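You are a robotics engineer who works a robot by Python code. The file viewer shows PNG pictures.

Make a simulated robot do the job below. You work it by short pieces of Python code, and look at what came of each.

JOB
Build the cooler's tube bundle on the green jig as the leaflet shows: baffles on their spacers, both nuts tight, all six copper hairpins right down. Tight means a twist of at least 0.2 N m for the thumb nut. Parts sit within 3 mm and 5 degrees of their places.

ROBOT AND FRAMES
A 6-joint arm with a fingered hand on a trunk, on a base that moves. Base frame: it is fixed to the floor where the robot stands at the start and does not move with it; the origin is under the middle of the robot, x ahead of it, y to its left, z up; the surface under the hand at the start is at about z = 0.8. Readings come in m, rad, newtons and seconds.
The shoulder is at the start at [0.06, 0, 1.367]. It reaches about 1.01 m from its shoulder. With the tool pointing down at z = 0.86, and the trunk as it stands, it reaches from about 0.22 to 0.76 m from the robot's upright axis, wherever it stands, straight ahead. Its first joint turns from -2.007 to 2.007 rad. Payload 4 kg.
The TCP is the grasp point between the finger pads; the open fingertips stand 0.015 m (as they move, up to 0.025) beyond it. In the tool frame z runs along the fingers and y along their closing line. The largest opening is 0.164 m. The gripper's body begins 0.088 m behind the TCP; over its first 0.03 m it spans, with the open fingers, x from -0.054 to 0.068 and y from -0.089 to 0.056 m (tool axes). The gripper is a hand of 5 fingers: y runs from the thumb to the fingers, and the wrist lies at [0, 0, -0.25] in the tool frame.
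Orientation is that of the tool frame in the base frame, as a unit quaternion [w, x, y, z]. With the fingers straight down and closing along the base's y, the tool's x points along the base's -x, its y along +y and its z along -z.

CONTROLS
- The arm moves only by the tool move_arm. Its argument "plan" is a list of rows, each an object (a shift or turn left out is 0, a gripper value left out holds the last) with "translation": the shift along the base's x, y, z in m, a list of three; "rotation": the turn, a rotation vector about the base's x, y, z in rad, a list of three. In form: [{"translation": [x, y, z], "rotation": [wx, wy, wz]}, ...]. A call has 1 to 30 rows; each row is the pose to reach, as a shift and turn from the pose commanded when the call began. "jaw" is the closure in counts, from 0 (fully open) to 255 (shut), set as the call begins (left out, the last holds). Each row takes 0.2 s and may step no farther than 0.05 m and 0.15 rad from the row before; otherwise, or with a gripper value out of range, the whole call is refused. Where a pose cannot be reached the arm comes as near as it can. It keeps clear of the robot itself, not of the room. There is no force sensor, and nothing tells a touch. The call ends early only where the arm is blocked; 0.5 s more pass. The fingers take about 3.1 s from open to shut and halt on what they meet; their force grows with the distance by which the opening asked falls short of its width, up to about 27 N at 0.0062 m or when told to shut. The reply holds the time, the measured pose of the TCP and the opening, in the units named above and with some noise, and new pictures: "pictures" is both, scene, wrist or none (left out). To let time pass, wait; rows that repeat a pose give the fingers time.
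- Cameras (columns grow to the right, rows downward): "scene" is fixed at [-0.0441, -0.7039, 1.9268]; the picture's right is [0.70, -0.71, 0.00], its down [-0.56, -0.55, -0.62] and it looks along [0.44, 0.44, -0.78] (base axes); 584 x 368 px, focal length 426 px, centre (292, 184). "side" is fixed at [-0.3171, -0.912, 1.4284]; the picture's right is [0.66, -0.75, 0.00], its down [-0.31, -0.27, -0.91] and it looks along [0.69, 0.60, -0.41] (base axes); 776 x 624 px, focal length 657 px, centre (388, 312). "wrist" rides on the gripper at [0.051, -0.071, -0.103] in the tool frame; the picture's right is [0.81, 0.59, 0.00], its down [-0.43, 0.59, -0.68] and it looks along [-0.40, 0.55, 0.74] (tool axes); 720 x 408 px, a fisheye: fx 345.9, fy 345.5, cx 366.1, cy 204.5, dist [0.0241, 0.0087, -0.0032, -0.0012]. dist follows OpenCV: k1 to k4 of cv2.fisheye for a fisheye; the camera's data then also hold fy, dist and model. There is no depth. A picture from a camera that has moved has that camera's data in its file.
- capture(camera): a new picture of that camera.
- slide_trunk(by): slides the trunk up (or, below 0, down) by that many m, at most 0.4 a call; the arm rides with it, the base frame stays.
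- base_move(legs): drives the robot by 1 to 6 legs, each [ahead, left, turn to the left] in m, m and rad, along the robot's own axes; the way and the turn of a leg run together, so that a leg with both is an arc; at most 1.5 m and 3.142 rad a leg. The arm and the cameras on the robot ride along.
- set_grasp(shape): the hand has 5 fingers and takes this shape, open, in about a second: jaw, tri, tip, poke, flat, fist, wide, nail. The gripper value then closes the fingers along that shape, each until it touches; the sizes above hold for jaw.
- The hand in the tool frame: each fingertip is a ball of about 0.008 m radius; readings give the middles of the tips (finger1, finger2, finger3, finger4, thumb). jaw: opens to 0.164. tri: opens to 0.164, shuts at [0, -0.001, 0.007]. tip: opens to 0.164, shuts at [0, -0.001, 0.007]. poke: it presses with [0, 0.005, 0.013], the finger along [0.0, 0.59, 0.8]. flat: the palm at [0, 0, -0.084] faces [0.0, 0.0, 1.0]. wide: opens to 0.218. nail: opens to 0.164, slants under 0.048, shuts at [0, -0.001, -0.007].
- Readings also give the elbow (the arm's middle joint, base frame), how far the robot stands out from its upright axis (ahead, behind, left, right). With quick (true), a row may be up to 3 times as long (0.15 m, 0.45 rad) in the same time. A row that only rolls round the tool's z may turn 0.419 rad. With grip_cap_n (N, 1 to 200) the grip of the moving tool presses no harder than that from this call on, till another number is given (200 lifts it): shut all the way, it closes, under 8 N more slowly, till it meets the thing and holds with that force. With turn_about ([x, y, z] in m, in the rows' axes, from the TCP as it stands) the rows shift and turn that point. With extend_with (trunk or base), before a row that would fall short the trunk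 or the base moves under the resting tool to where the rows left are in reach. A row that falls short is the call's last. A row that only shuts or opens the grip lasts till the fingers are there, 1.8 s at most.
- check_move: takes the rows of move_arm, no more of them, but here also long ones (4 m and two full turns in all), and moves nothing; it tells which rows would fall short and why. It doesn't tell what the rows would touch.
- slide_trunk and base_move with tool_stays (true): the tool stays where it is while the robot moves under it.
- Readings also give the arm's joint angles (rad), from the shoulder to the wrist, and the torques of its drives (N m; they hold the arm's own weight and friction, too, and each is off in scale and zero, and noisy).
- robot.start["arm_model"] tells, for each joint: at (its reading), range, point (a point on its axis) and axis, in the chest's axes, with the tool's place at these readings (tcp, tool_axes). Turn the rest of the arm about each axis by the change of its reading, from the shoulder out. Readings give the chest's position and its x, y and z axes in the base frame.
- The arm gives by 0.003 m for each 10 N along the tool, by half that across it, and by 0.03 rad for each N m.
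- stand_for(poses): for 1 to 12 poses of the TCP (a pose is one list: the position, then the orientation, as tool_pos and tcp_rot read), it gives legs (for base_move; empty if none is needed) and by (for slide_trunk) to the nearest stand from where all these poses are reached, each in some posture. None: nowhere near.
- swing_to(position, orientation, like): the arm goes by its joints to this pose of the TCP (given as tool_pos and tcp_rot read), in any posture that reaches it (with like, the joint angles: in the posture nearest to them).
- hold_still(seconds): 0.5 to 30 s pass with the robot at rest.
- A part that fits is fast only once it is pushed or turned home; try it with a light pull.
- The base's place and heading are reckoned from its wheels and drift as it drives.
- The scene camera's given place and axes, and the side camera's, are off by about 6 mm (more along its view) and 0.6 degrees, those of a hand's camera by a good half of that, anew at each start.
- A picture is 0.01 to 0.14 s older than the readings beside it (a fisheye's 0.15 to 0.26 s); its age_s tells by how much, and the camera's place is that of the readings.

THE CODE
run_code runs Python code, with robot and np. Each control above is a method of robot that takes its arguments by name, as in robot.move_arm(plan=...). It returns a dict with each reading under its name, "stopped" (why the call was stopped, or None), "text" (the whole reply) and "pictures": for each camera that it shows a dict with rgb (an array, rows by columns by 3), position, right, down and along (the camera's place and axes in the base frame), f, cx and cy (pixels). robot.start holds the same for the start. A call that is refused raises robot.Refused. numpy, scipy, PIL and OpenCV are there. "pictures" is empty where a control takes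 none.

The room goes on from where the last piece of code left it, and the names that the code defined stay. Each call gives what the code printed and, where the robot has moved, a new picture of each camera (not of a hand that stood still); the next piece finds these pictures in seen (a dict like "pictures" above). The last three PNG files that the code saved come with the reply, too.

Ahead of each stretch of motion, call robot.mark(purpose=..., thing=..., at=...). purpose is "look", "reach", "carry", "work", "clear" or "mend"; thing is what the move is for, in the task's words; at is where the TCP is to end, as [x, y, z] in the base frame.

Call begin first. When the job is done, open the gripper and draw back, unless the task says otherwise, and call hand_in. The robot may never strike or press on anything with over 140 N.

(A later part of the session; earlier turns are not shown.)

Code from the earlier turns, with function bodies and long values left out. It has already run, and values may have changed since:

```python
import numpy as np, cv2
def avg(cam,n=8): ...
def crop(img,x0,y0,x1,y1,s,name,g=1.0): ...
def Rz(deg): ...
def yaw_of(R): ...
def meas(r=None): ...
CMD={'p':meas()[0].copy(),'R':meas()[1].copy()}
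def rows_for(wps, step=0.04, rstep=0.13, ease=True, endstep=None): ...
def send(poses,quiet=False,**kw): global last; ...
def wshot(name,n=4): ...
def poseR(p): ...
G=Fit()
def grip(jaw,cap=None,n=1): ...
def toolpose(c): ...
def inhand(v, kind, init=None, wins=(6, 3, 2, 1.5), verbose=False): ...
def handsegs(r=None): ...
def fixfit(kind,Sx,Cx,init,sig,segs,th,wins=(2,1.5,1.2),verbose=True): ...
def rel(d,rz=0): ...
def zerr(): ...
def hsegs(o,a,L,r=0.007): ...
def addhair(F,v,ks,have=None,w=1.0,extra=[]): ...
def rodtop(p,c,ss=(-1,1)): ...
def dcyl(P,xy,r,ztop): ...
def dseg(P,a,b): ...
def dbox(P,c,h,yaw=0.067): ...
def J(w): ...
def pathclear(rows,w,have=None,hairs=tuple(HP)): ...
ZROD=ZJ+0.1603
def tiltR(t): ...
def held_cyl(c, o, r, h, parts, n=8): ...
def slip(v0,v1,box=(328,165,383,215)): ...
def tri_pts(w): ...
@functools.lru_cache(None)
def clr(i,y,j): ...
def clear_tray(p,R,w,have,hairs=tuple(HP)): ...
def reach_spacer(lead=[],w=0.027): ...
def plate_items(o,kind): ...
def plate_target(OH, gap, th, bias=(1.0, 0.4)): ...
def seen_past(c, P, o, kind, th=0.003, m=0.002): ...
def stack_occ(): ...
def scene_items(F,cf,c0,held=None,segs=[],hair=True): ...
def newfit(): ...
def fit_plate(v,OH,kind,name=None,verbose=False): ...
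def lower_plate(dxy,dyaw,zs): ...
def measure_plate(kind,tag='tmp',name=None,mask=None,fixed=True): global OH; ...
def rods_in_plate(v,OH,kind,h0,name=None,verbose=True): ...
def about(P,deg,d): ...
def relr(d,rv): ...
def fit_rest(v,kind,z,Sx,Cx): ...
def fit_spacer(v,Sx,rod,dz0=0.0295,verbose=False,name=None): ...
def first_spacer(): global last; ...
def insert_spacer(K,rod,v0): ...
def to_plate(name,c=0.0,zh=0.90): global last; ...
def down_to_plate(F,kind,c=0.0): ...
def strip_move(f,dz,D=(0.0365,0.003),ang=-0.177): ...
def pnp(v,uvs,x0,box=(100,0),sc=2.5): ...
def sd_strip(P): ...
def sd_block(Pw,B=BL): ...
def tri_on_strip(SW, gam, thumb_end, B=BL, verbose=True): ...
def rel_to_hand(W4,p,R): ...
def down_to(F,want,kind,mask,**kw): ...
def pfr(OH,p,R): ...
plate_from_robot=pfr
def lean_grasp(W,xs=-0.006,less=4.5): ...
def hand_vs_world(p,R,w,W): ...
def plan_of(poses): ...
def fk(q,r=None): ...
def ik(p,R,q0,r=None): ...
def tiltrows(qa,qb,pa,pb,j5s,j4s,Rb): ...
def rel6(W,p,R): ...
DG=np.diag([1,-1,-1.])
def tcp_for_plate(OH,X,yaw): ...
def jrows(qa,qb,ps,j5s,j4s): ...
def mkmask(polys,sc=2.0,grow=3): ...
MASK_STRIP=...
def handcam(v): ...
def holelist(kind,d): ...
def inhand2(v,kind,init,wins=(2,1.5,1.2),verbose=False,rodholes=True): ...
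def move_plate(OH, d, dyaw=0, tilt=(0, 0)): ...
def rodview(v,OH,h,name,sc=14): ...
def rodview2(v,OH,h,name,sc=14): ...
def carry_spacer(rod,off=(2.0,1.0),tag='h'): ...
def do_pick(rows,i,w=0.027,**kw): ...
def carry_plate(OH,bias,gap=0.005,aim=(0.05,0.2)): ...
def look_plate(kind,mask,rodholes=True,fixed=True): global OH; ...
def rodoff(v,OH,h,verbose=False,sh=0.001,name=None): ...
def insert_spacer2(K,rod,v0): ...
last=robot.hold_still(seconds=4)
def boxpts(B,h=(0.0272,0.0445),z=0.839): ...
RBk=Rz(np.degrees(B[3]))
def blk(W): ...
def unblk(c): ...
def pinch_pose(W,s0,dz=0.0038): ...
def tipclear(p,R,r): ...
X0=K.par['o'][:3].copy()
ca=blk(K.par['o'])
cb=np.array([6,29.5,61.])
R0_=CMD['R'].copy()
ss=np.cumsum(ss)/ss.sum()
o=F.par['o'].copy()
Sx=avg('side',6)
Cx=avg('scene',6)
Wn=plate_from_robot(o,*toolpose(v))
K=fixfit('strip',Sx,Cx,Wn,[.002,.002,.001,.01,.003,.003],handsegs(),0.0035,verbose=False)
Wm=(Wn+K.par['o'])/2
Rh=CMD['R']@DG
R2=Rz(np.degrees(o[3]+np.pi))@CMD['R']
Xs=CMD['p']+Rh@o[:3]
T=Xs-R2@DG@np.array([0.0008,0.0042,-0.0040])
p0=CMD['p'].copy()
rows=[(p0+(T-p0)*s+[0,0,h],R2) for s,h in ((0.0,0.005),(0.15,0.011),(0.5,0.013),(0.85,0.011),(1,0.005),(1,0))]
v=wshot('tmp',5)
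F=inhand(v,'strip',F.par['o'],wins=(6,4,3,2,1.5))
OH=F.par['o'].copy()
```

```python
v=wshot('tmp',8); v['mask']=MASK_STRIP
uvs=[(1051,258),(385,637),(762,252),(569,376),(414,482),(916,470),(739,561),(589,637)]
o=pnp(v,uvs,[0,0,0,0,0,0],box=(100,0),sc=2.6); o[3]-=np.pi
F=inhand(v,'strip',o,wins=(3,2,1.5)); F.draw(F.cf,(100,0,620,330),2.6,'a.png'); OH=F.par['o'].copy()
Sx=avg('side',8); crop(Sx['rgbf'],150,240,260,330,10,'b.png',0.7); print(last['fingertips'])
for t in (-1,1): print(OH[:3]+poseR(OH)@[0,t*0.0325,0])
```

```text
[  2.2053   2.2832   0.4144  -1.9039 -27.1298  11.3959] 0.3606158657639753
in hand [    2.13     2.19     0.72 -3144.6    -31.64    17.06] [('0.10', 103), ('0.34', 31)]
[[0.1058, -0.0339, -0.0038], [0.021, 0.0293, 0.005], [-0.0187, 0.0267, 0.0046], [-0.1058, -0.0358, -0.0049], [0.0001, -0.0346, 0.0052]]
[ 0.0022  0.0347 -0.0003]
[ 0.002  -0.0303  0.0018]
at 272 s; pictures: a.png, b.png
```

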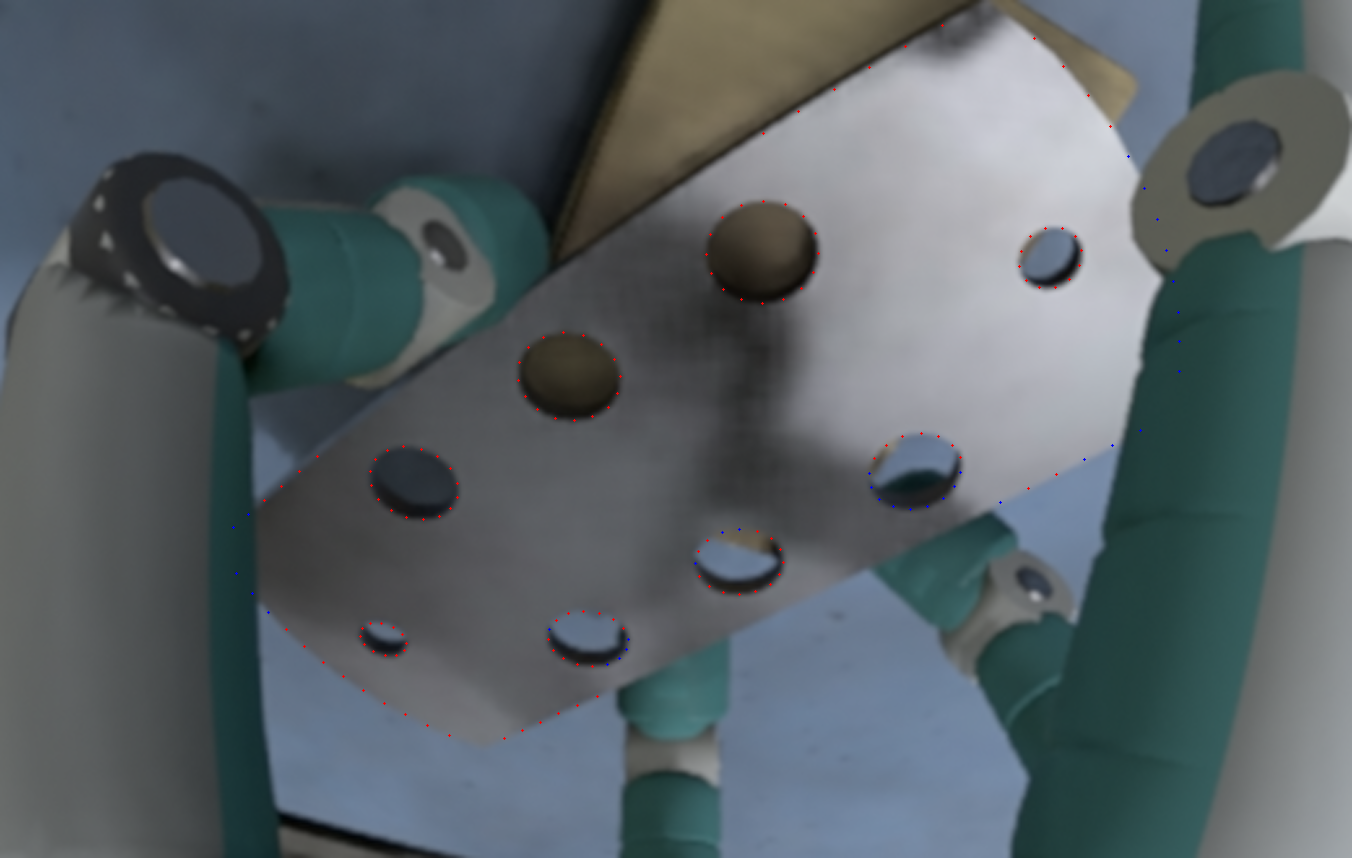

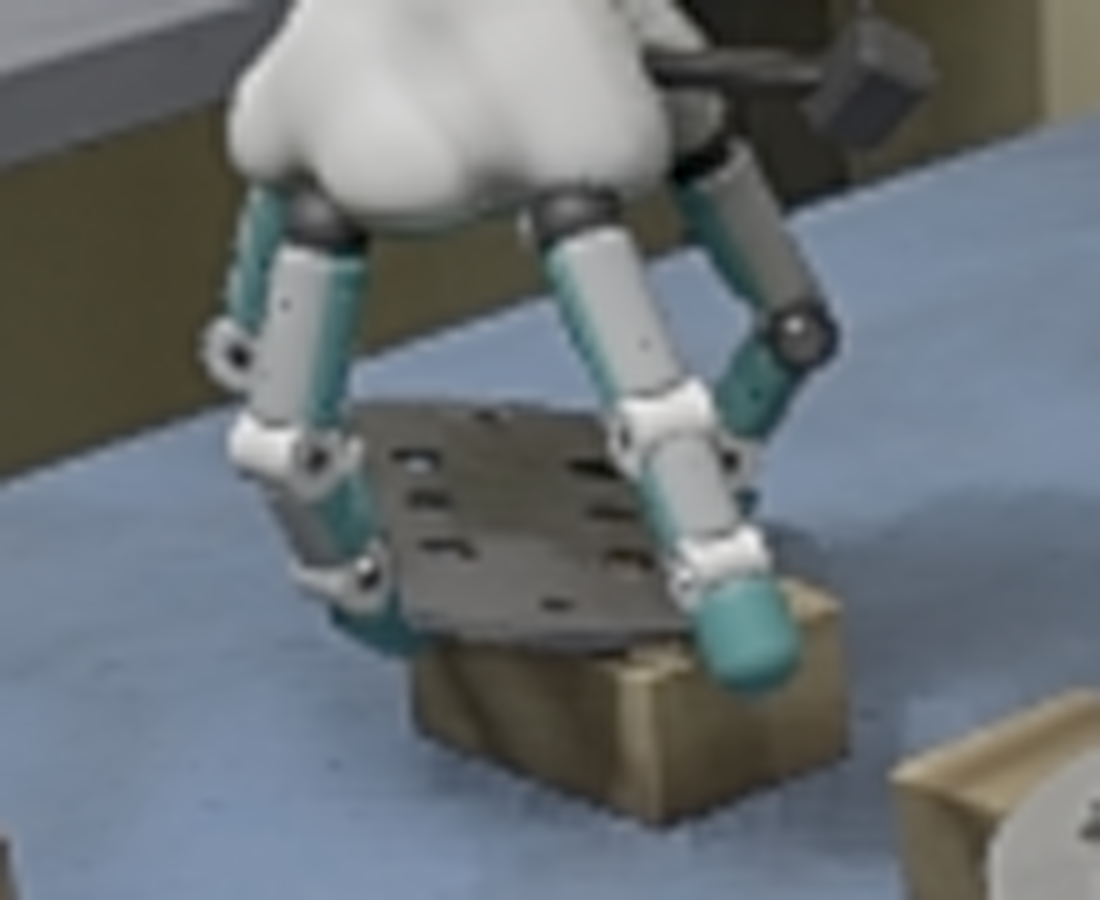

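```python
r=grip(J(0.084),cap=15)
send([rel((0,0,1.9))],quiet=True)
v=wshot('tmp',5); v['mask']=MASK_STRIP
F=inhand(v,'strip',[0.002,0.0035,-0.005,-np.pi,0,0.005],wins=(8,6,4,3,2,1.5)); F.draw(F.cf,(100,0,620,330),2.6,'a.png'); OH=F.par['o'].copy(); print(last['fingertips'])
Sx=avg('side',6); Cx=avg('scene',6); Wn=plate_from_robot(OH,*toolpose(v)); Wn[3]=(Wn[3]+np.pi/2)%np.pi-np.pi/2
K=fixfit('strip',Sx,Cx,Wn,[.002,.002,.001,.01,.003,.003],handsegs(),0.0035,verbose=False); print(blk(Wn),blk(K.par['o']),Wn[2],K.par['o'][2])
```

```text
t 273.6 pos [0.4618 0.3313 0.8437] yaw 62.93 err mm [ 1.   0.6 -1.7] rot mrad [-3.8  2.4  3.1] w 0.0857 tq [-0.08, -18.78, -0.39, -8.01, -0.09, -0.01, -0.06] 
tips [[0.112, -0.0353, -0.0098], [0.0301, 0.041, 0.0053], [-0.0303, 0.0409, 0.0072], [-0.1134, -0.0362, -0.0105], [0.0006, -0.0505, 0.0058]] radii [0.1174 0.0509 0.0509 0.119  0.0505]
in hand [    1.59     3.99    -3.55 -3193.29     0.08     5.13] [('0.10', 113), ('0.33', 29)]
[[0.112, -0.0353, -0.0098], [0.0305, 0.0407, 0.0073], [-0.0303, 0.0409, 0.0072], [-0.1132, -0.0365, -0.0101], [0.0006, -0.0505, 0.0058]]
[ 6.1156 30.8893 56.1569] [ 5.4602 31.3619 55.847 ] 0.8423019693450788 0.8423917124488878
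at 274 s; pictures: scene, wrist, side, a.png
```

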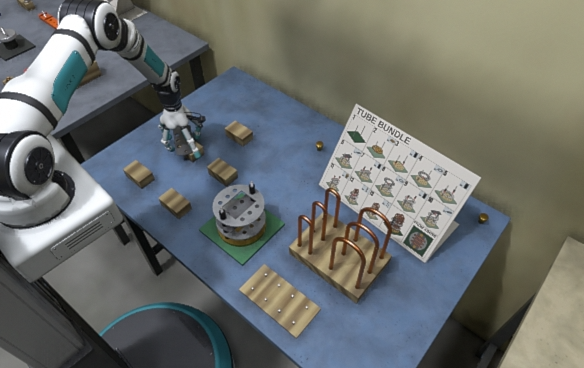

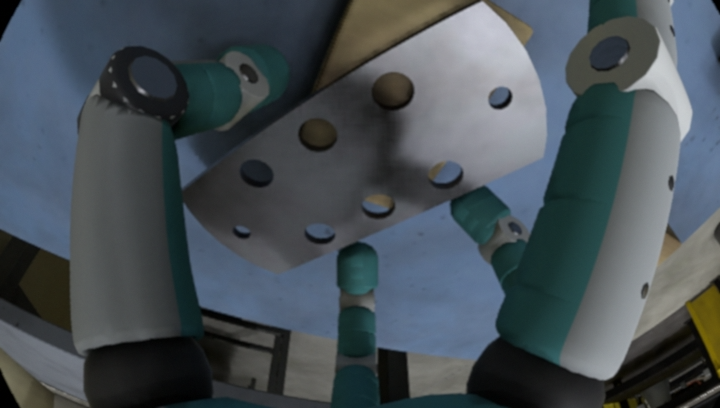

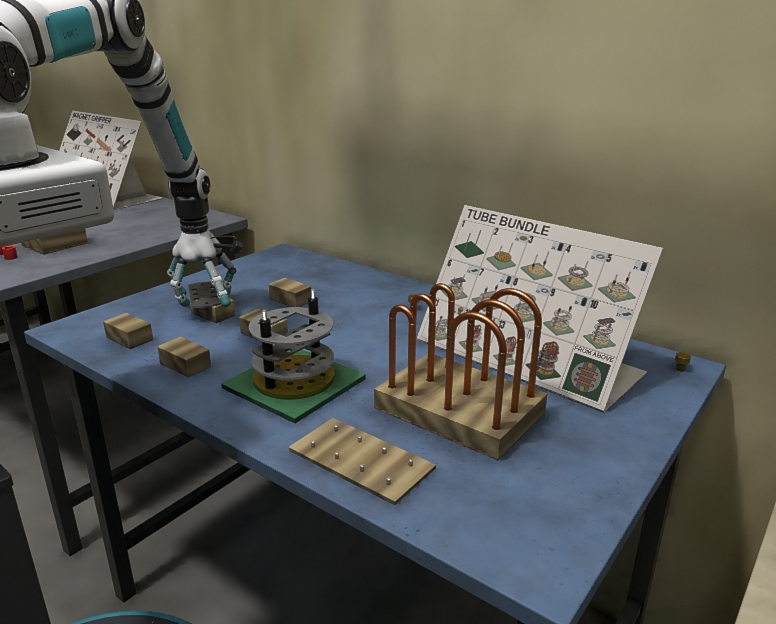

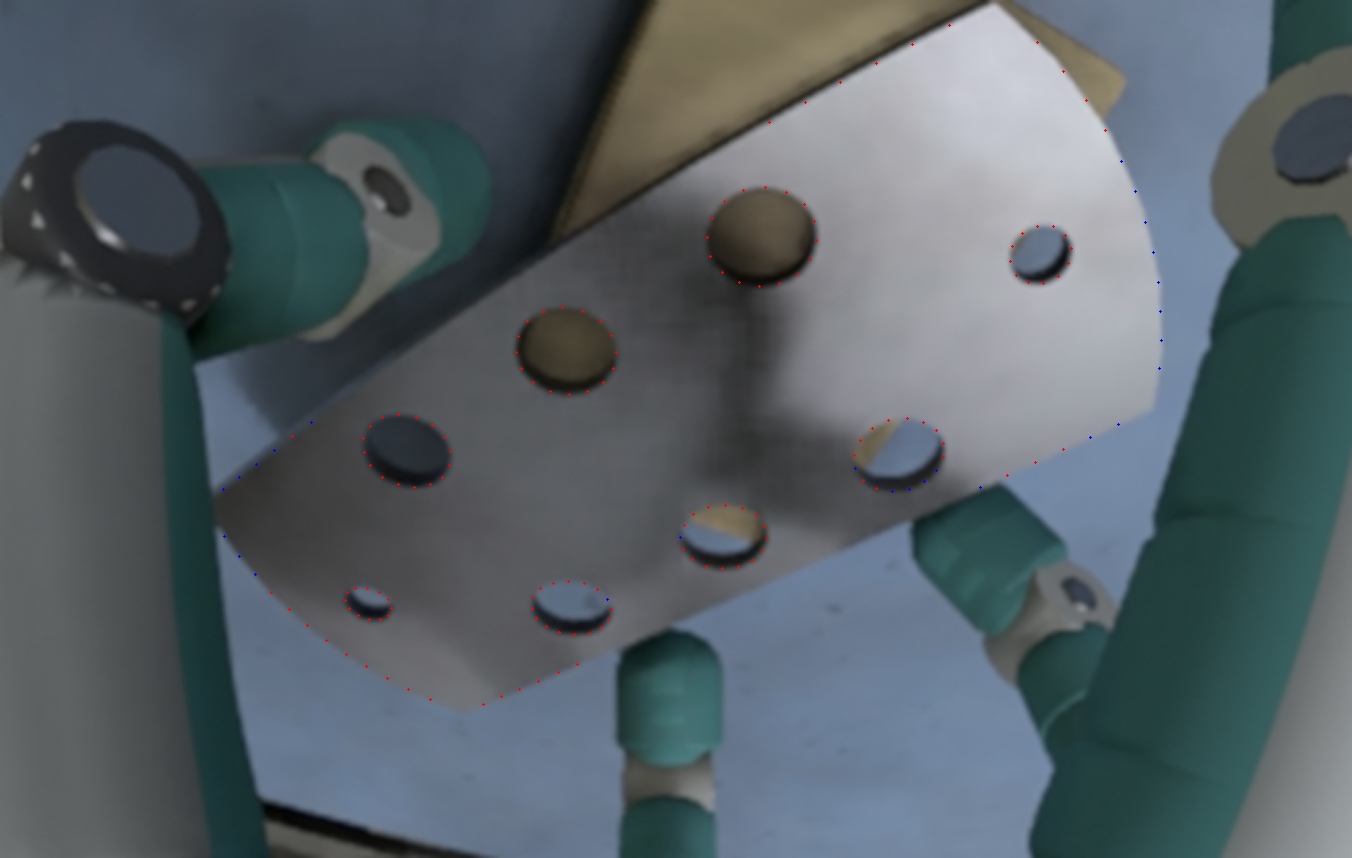

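```python
T=(CMD['p']+[0,0,0.0014]+CMD['R']@DG@np.array([-0.0005,0,0]),Rz(-2.0)@CMD['R'])
send([T,T])
v=wshot('tmp',4); v['mask']=MASK_STRIP; print(v.get('age_s'))
F=inhand(v,'strip',OH+[0,0,-0.0014,0.035,0,0],wins=(6,4,3,2,1.5)); OH=F.par['o'].copy(); print(meas()[0][2]-0.8424)
Wn=plate_from_robot(OH,*toolpose(v)); print(tipclear(*meas(),0.0415))
```

```text
t 274.7 pos [0.4618 0.3313 0.848 ] yaw 61.08 err mm [ 0.8  0.2 -0.7] rot mrad [-6.5  3.2  5.7] w 0.0849 tq [-0.34, -18.75, -0.66, -7.94, -0.11, 0.21, 0.05] 
0.18
in hand [    2.07     3.89    -4.5  -3176.83     0.32     7.18] [('0.10', 113), ('0.39', 29)]
0.005599999999999938
[ 1.5  4.4 20. ]
at 275 s; pictures: scene, wrist, side
```

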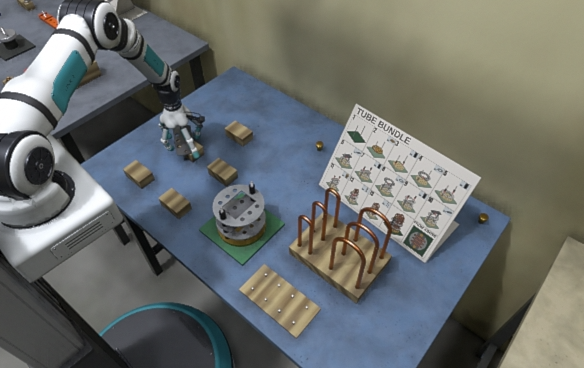

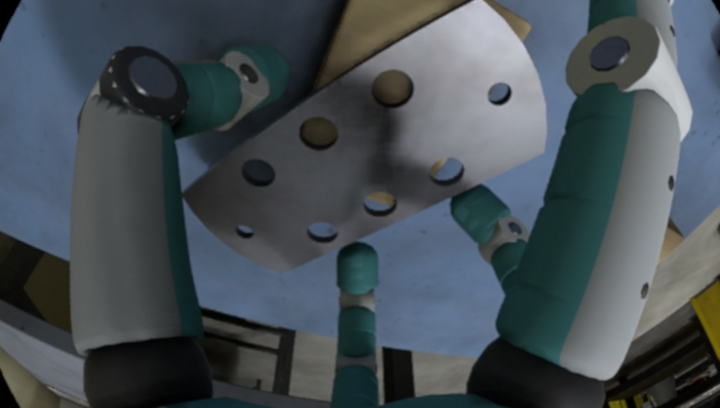

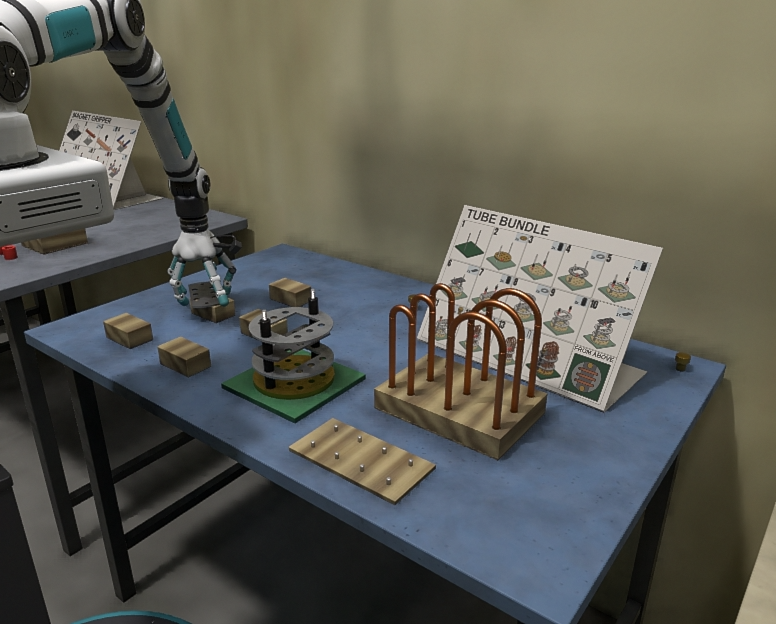

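```python
r=grip(255,cap=15)
v=wshot('tmp',5); v['mask']=MASK_STRIP
F=inhand(v,'strip',np.r_[OH[:3],-np.pi-0.005,0,0.005],wins=(8,6,4,3,2,1.5)); F.draw(F.cf,(100,0,620,330),2.6,'a.png'); OH=F.par['o'].copy()
```

```text
t 276.2 pos [0.4619 0.3311 0.8478] yaw 61.08 err mm [ 0.9  0.  -0.9] rot mrad [-6.5  3.2  5.7] w 0.0683 tq [0.05, -19.36, -0.4, -8.1, -0.13, 0.0, 0.05] 
tips [[0.1044, -0.0337, -0.0031], [0.0227, 0.0341, 0.006], [-0.0236, 0.0325, 0.0066], [-0.102, -0.0333, -0.0025], [-0.0009, -0.0419, 0.0057]] radii [0.1097 0.041  0.0402 0.1073 0.0419]
in hand [    2.2      3.89    -5.51 -3157.68     0.34     7.23] [('0.13', 117), ('0.40', 35)]
at 276 s; pictures: scene, wrist, side, a.png
```

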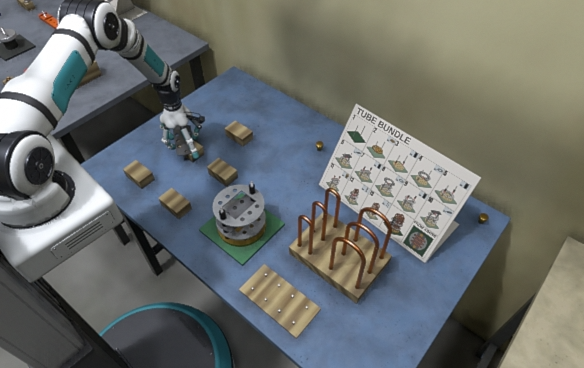

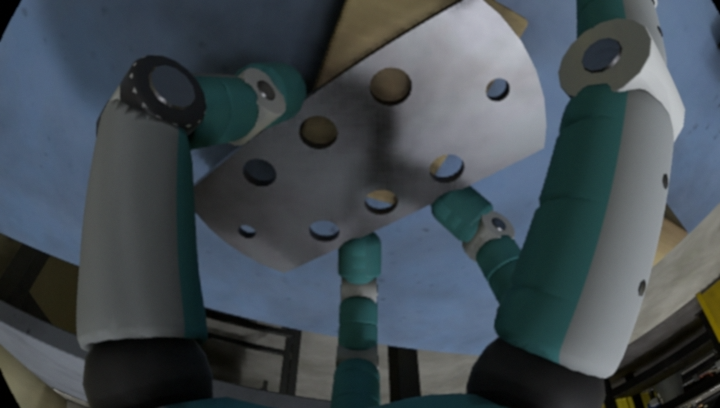

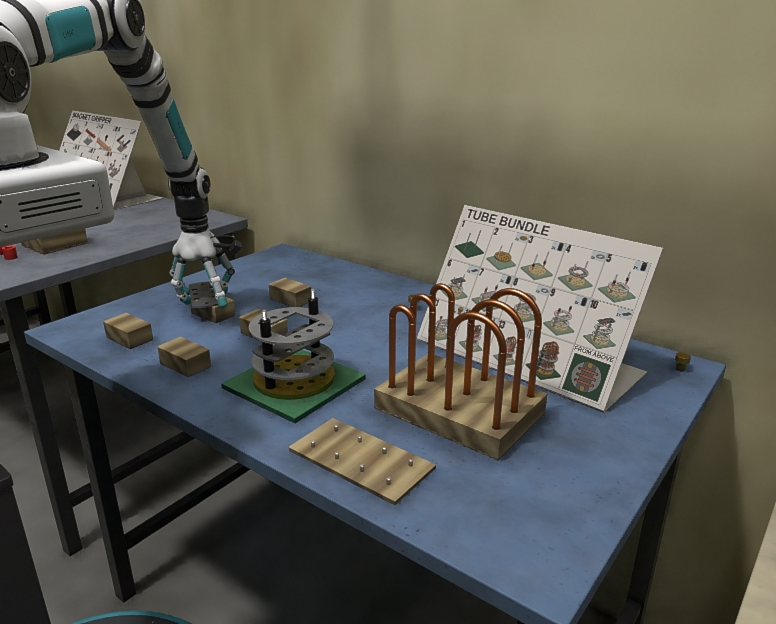

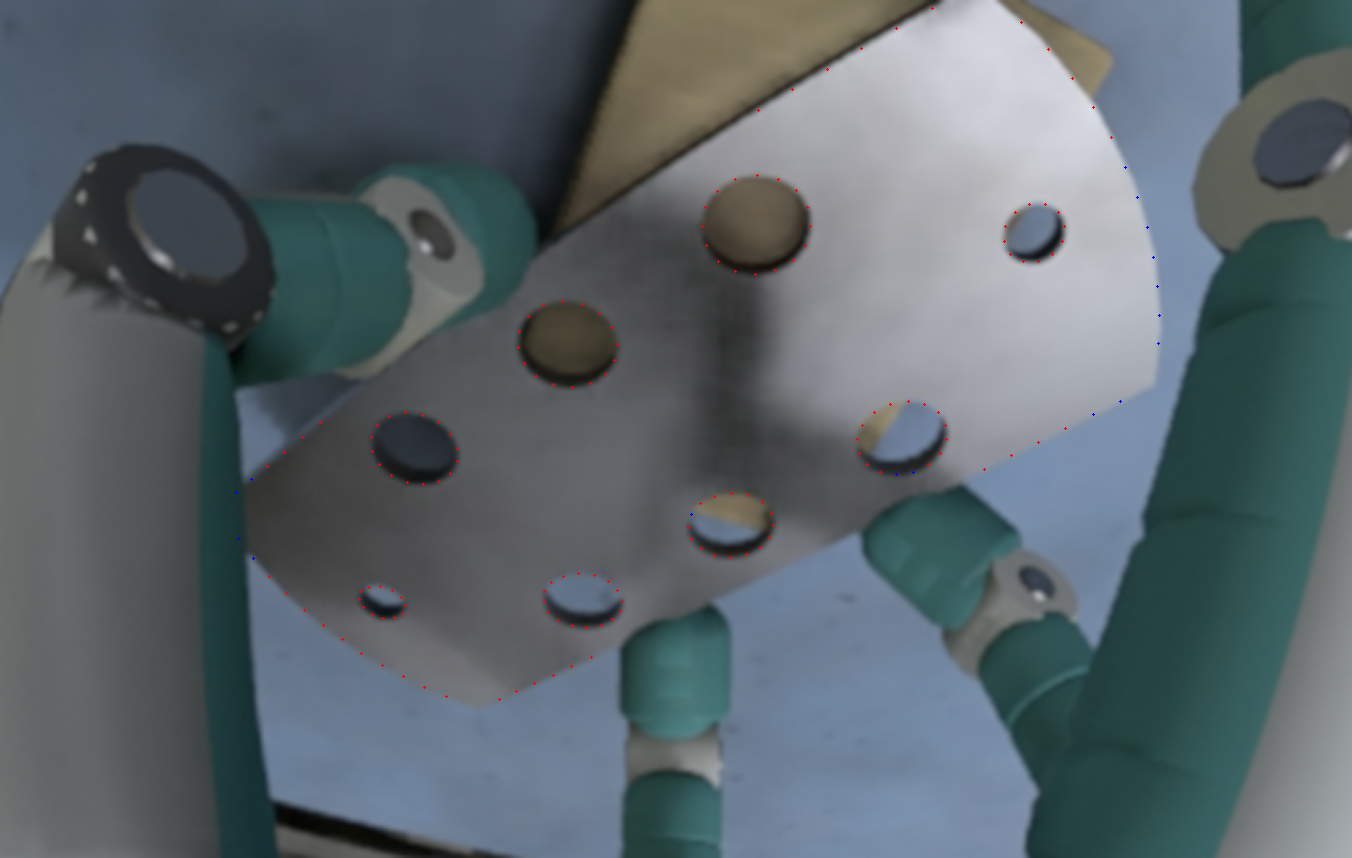

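```python
robot.mark(purpose='carry',thing='strip baffle',at=[0.378,-0.076,0.962])
send([rel((0,0,z)) for z in (1.5,4.5,9,13,14,14)]); print(last['fingertips'])
v=wshot('tmp',5); v['mask']=MASK_STRIP
F=inhand(v,'strip',OH,wins=(8,6,4,3,2,1.5)); F.draw(F.cf,(100,0,620,330),2.6,'a.png'); OH=F.par['o'].copy()
```

```text
t 277.6 pos [0.4605 0.3314 0.8618] yaw 61.08 err mm [-0.5  0.3 -0.9] rot mrad [-4.8  4.2  5.7] w 0.0684 tq [0.68, -19.8, -0.43, -8.86, -0.14, 0.24, -0.01] 
[[0.091, -0.0297, 0.0046], [0.0241, 0.0338, 0.0062], [-0.0236, 0.0325, 0.0066], [-0.0956, -0.0314, 0.0033], [-0.0009, -0.0419, 0.0057]]
in hand [    2.23     4.2     -5.82 -3154.47    -2.7     12.15] [('0.12', 114), ('0.38', 34)]
at 278 s; pictures: scene, wrist, side, a.png
```

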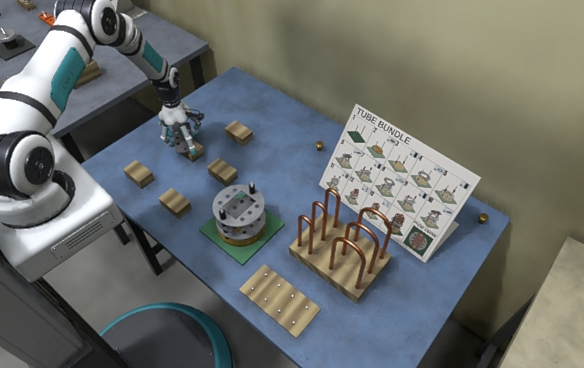

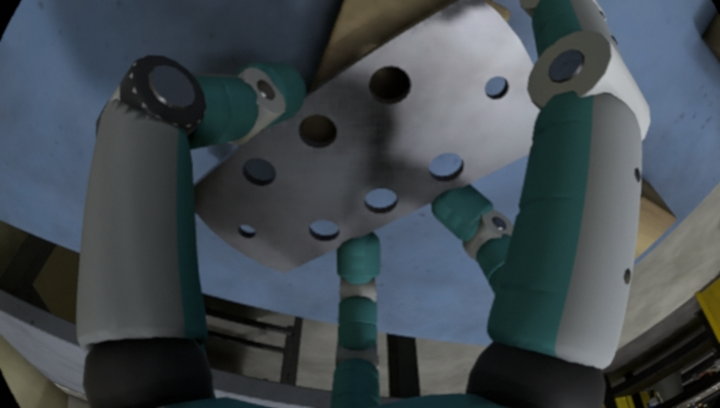

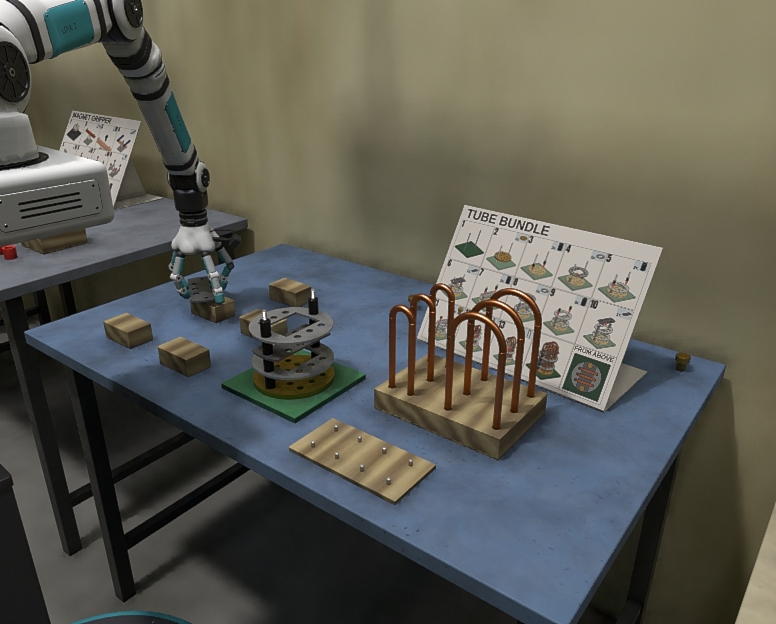

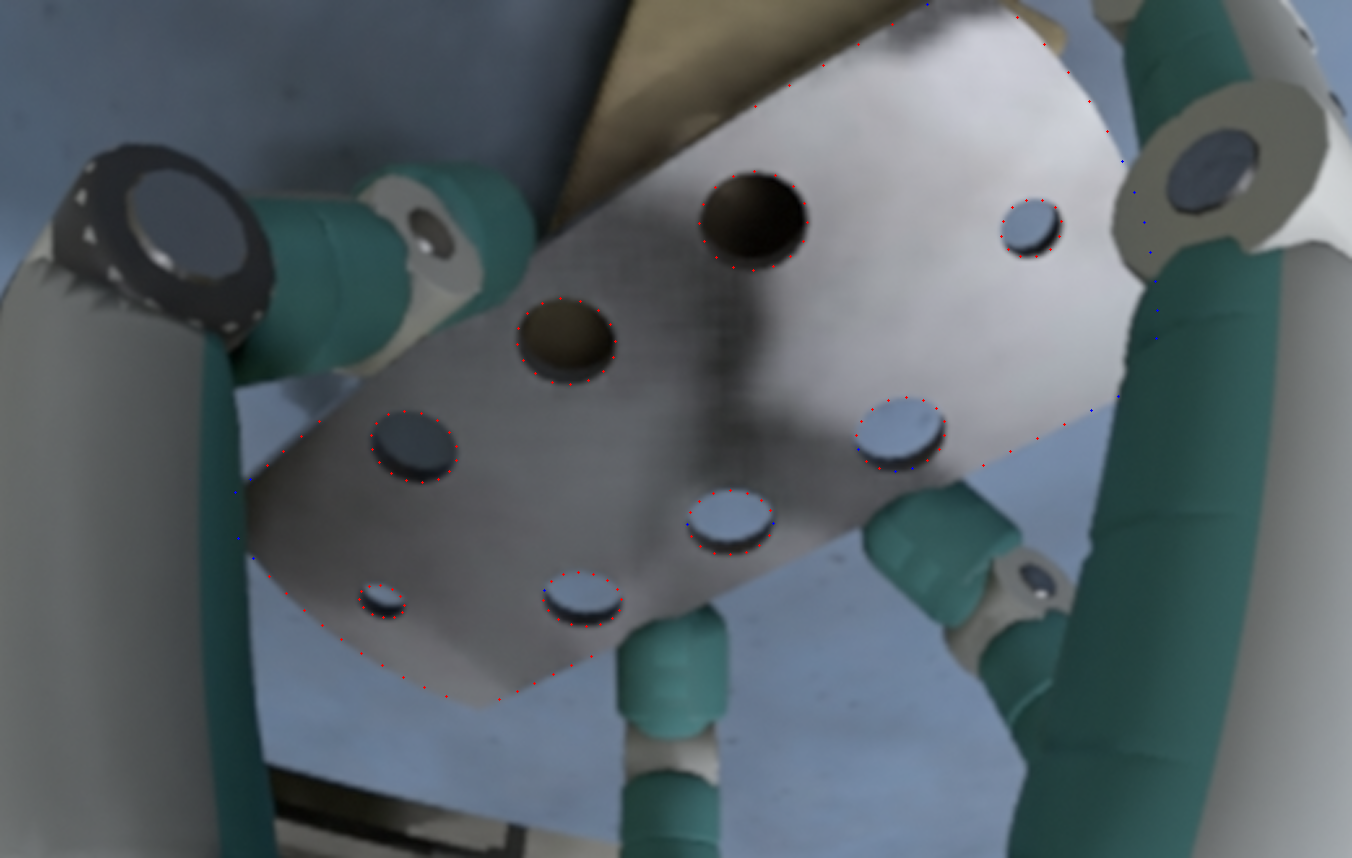

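```python
def settle(rows):
    p,R=rows[-1]; q=rows[-2][0] if len(rows)>1 else CMD['p']; d=(q-p); n=np.linalg.norm(d); d=d/max(n,1e-9)*min(n*0.1,0.0003)
    return rows[:-1]+[(p+d,R),(p+d*0.3,R),(p,R)]
XT=np.r_[G.par['jig'][:2]+[-0.002,0.0001],ZROD+0.005+0.004]
T,RT=tcp_for_plate(OH,XT,G.par['jig'][3]-0.002); p0=CMD['p'].copy(); u=(T-p0)[:2]; u/=np.linalg.norm(u); print(T,yaw_of(RT))
rows=rows_for([(np.r_[p0[:2]+u*0.02,p0[2]+0.03],Rz(-3)@CMD['R'],0.02),(np.r_[T[:2]-u*0.19,0.99],Rz(8)@RT),(np.r_[T[:2]-u*0.12,0.999],RT),(np.r_[T[:2]-u*0.015,0.998],RT,0.03),(T+[0,0,0.004],RT,0.011),(T,RT,0.004)],step=0.035,rstep=0.12)
send(settle(rows))
v,ow,F=look_plate('strip',MASK_STRIP); F.draw(F.cf,(100,0,620,330),2.6,'a.png'); rodview(v,OH,ZROD-ow[2],'b.png'); print(last['fingertips'])
```

```text
[ 0.3769 -0.075   0.9849] 4.46337495001904
t 282.4 pos [ 0.3774 -0.0742  0.9836] yaw 4.24 err mm [ 0.5  0.8 -1.3] rot mrad [-2.9  1.9 -3.9] w 0.0687 tq [0.14, -14.26, -0.38, -6.39, 0.02, 0.02, -0.12] 
in hand [    2.11     5.33    -6.28 -3156.32    -5.84    15.92] th 3.14 dr 0.20 [('0.24', 58), ('0.13', 55), ('0.33', 50)]
wrist: plate-jig [  0.07  -1.05 168.68  -6.89] tilt [-2.   1.1] sd [2.   1.73 1.94 0.29 0.4  0.44] tool-CMD [ 1.92 -0.   -0.2 ]
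fixed: plate-jig [ -0.42  -1.8  169.38  -6.25] [-2.5  2.8]
[[0.0886, -0.0292, 0.0043], [0.0258, 0.0332, 0.0064], [-0.0245, 0.0327, 0.0061], [-0.0956, -0.0314, 0.0033], [-0.0002, -0.043, 0.0059]]
at 282 s; pictures: scene, wrist, side, a.png, b.png
```

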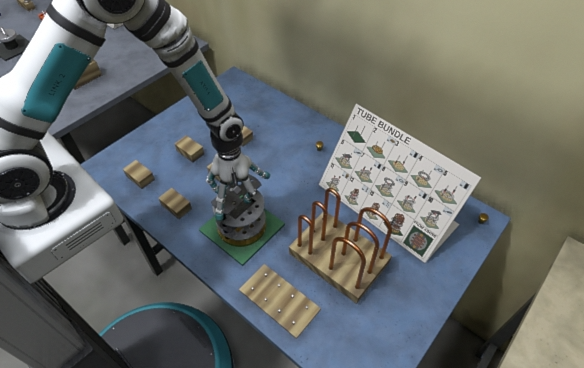

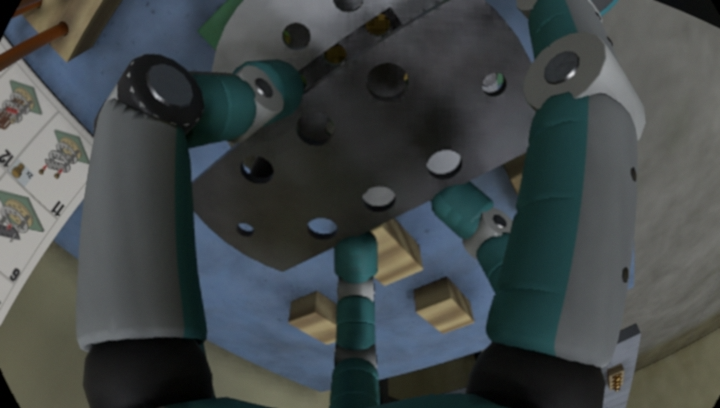

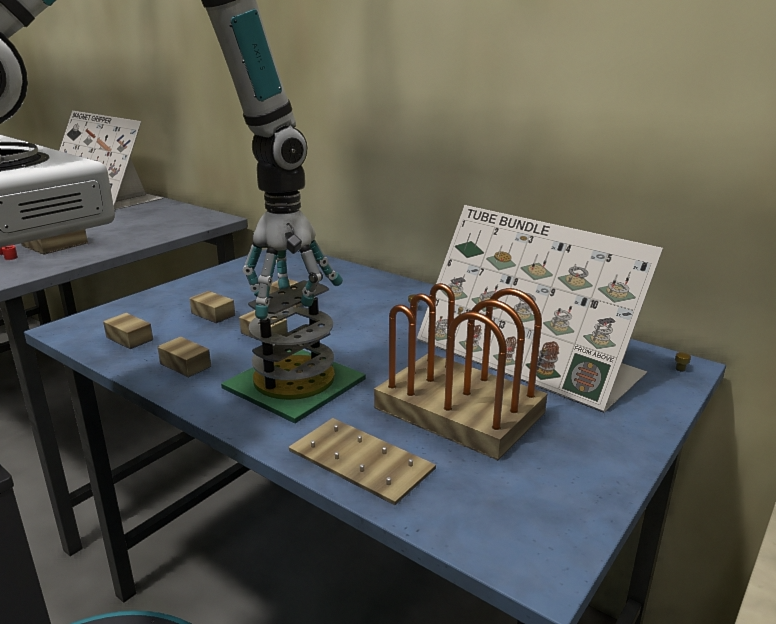

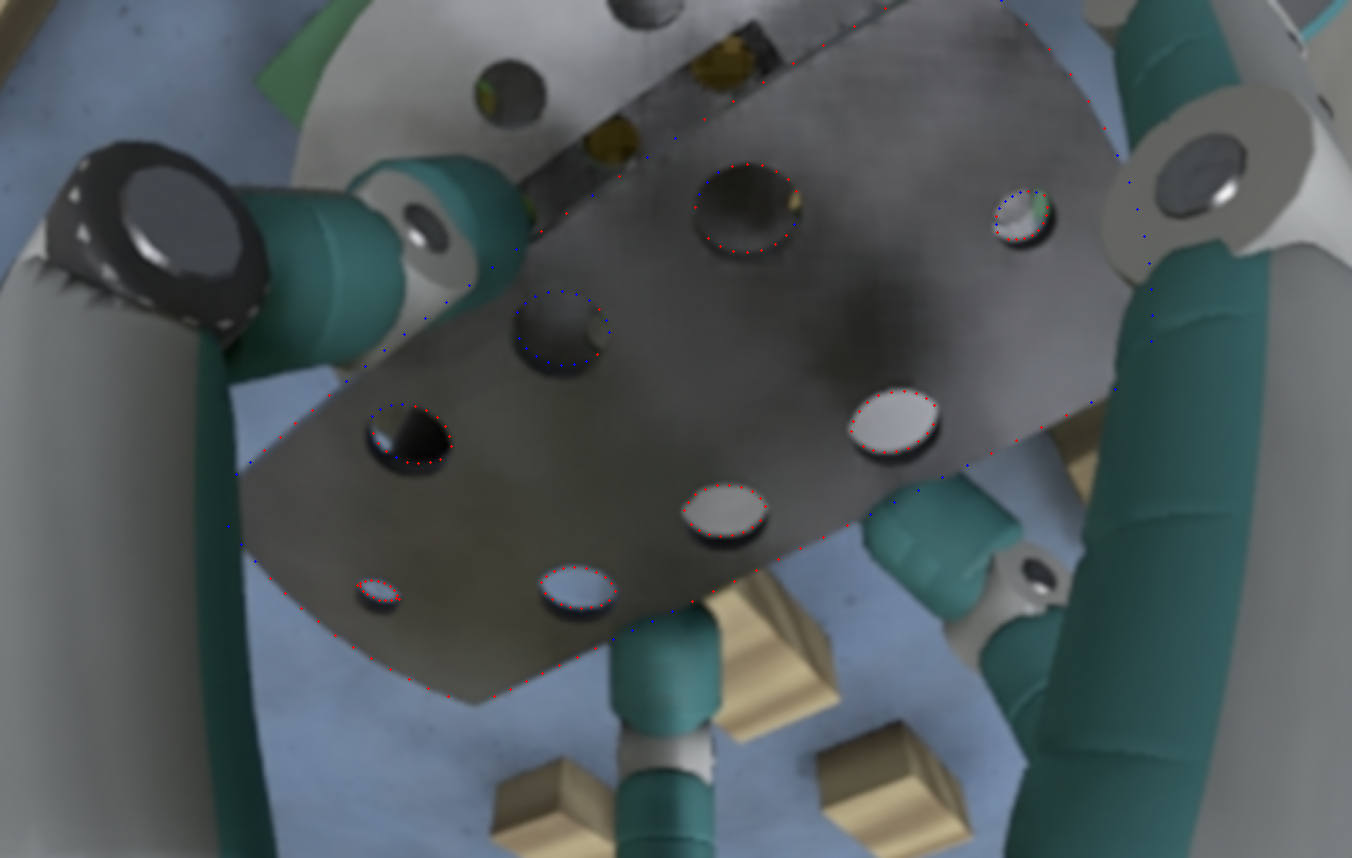

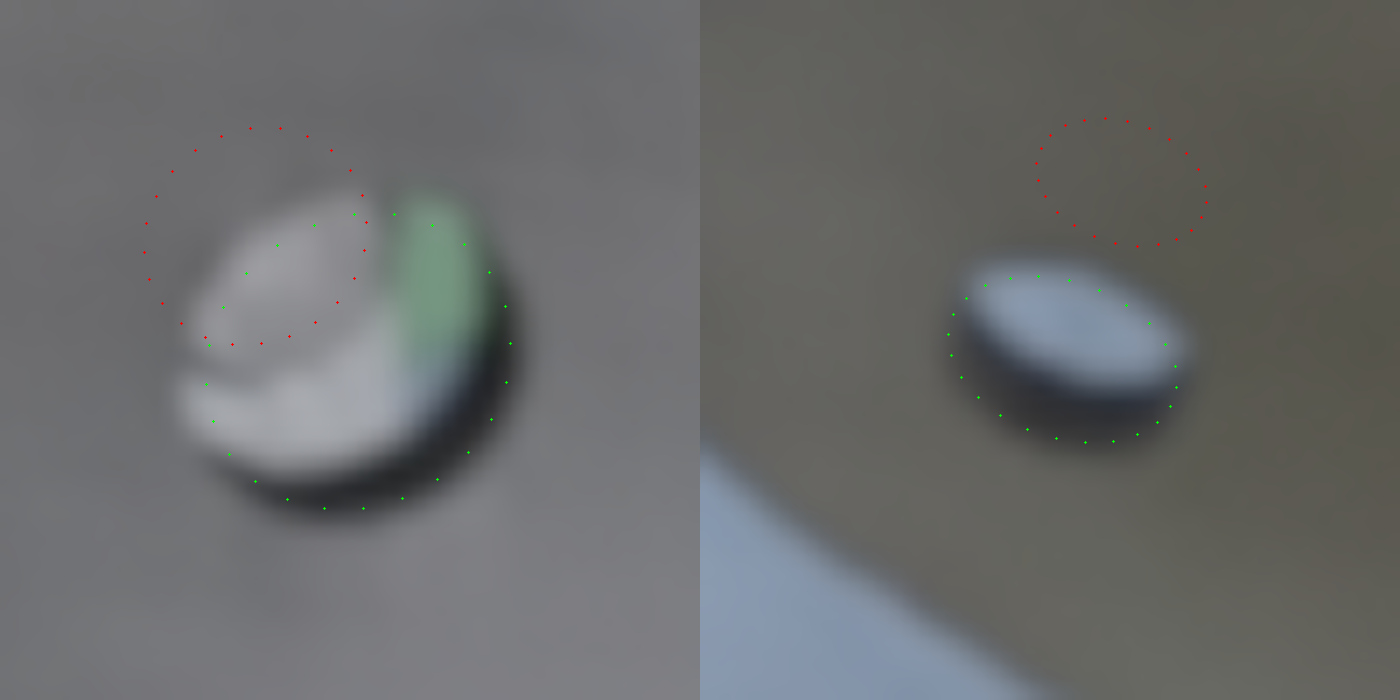

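```python
send(settle([move_plate(OH,(-0.1,1.15,z),3.0) for z in (-2,-4.5,-9,-14)]))
v,ow,F=look_plate('strip',MASK_STRIP,rodholes=False); Q=rodoff(v,OH,ZROD-ow[2],name='a.png')
```

```text
t 283.7 pos [ 0.3766 -0.0734  0.9716] yaw 4.70 err mm [-0.2  0.4  0.7] rot mrad [-5.   5.8  1.1] w 0.0688 tq [-0.17, -15.08, -0.85, -5.78, -0.17, -0.05, -0.11] 
in hand [    2.13     5.57    -6.18 -3153.6    -10.       9.14] th 3.18 dr 0.18 [('0.19', 54), ('0.16', 40), ('0.20', 46)]
wrist: plate-jig [ -0.02  -0.4  154.85   1.76] tilt [1.7 9.5] sd [1.84 1.67 1.77 0.25 0.36 0.27] tool-CMD [ 1.92 -0.25 -0.13]
fixed: plate-jig [  0.16  -0.28 155.16   2.39] [ 1.1 10.7]
rod - hole in plate axes: A [0.03 0.81] B [0.22 0.33] r 3.04 h 5.79 (5.45) -> move [0.12 0.57] yaw -4.0 mrad [20, 20]
at 284 s; pictures: scene, wrist, side, a.png
```

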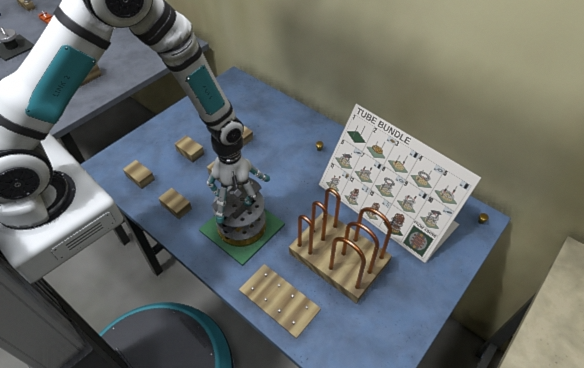

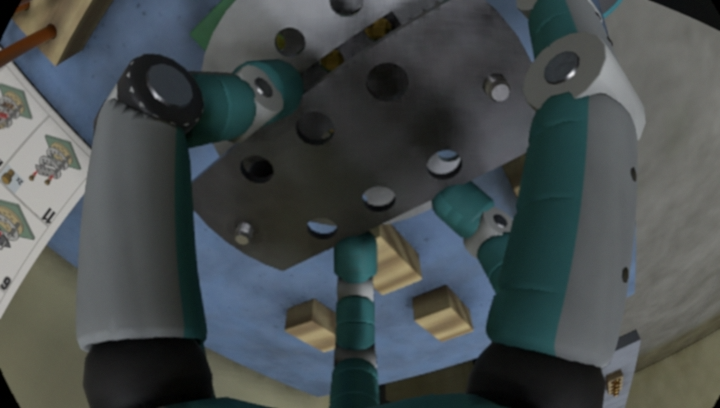

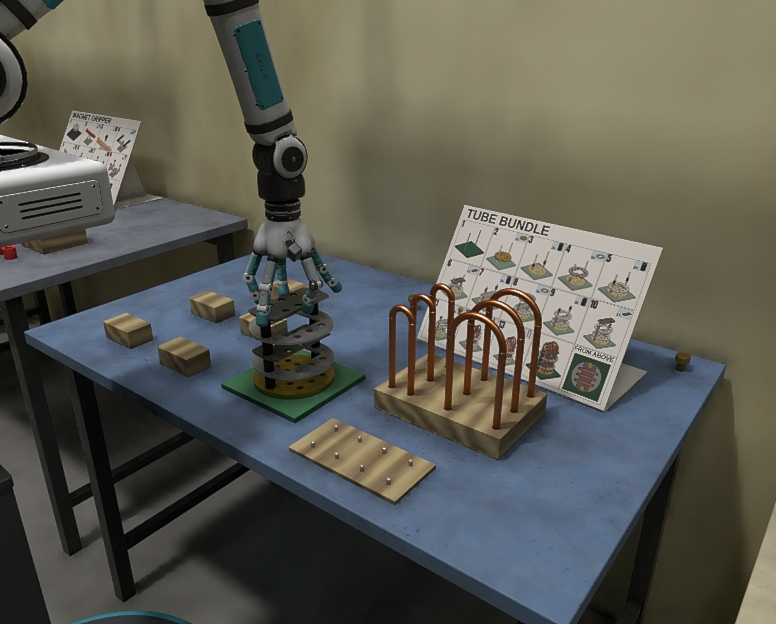

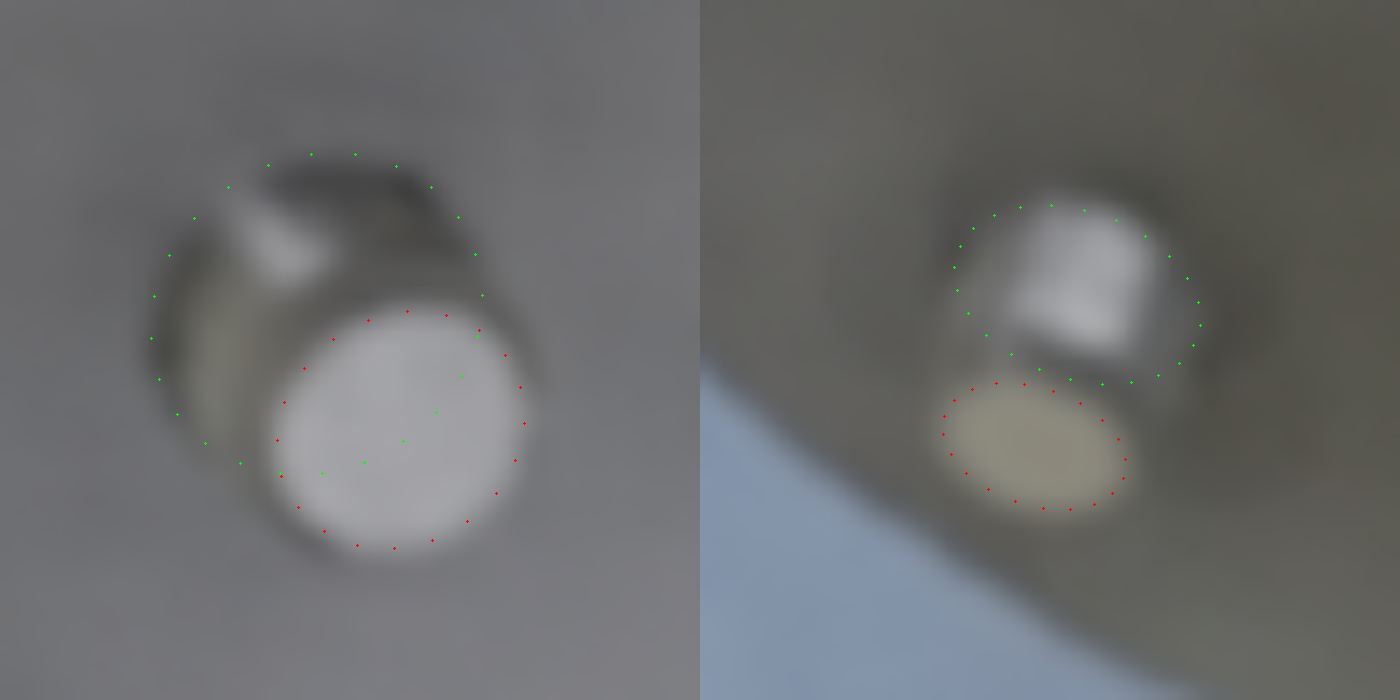

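```python
send(settle([move_plate(OH,(0.1,0.28,z),0,(0,-5)) for z in (-3,-6,-8,-9)]))
v,ow,F=look_plate('strip',MASK_STRIP,rodholes=False); Q=rodoff(v,OH,ZROD-ow[2],name='a.png'); print(zerr())
```

```text
t 285.0 pos [ 0.3763 -0.0739  0.9631] yaw 4.70 err mm [-0.6 -0.4  1.2] rot mrad [1.2 5.  1.1] w 0.0688 tq [-0.49, -13.83, -0.66, -5.93, -0.18, -0.11, -0.05] 
in hand [    2.08     5.59    -5.71 -3150.92   -10.45    -3.3 ] th 3.30 dr 0.18 [('0.16', 47), ('0.14', 38), ('0.15', 47)]
wrist: plate-jig [ -0.    -0.34 147.28   3.23] tilt [ 8.2 17.3] sd [1.94 1.74 1.96 0.25 0.37 0.23] tool-CMD [ 1.78 -0.51  0.88]
fixed: plate-jig [ -0.11  -0.02 147.94   3.8 ] [ 8.1 18.3]
rod - hole in plate axes: A [0.22 0.79] B [0.41 0.  ] r 3.00 h 13.04 (13.02) -> move [0.32 0.4 ] yaw -6.6 mrad [20, 20]
1.1761786017778775
at 285 s; pictures: scene, wrist, side, a.png
```

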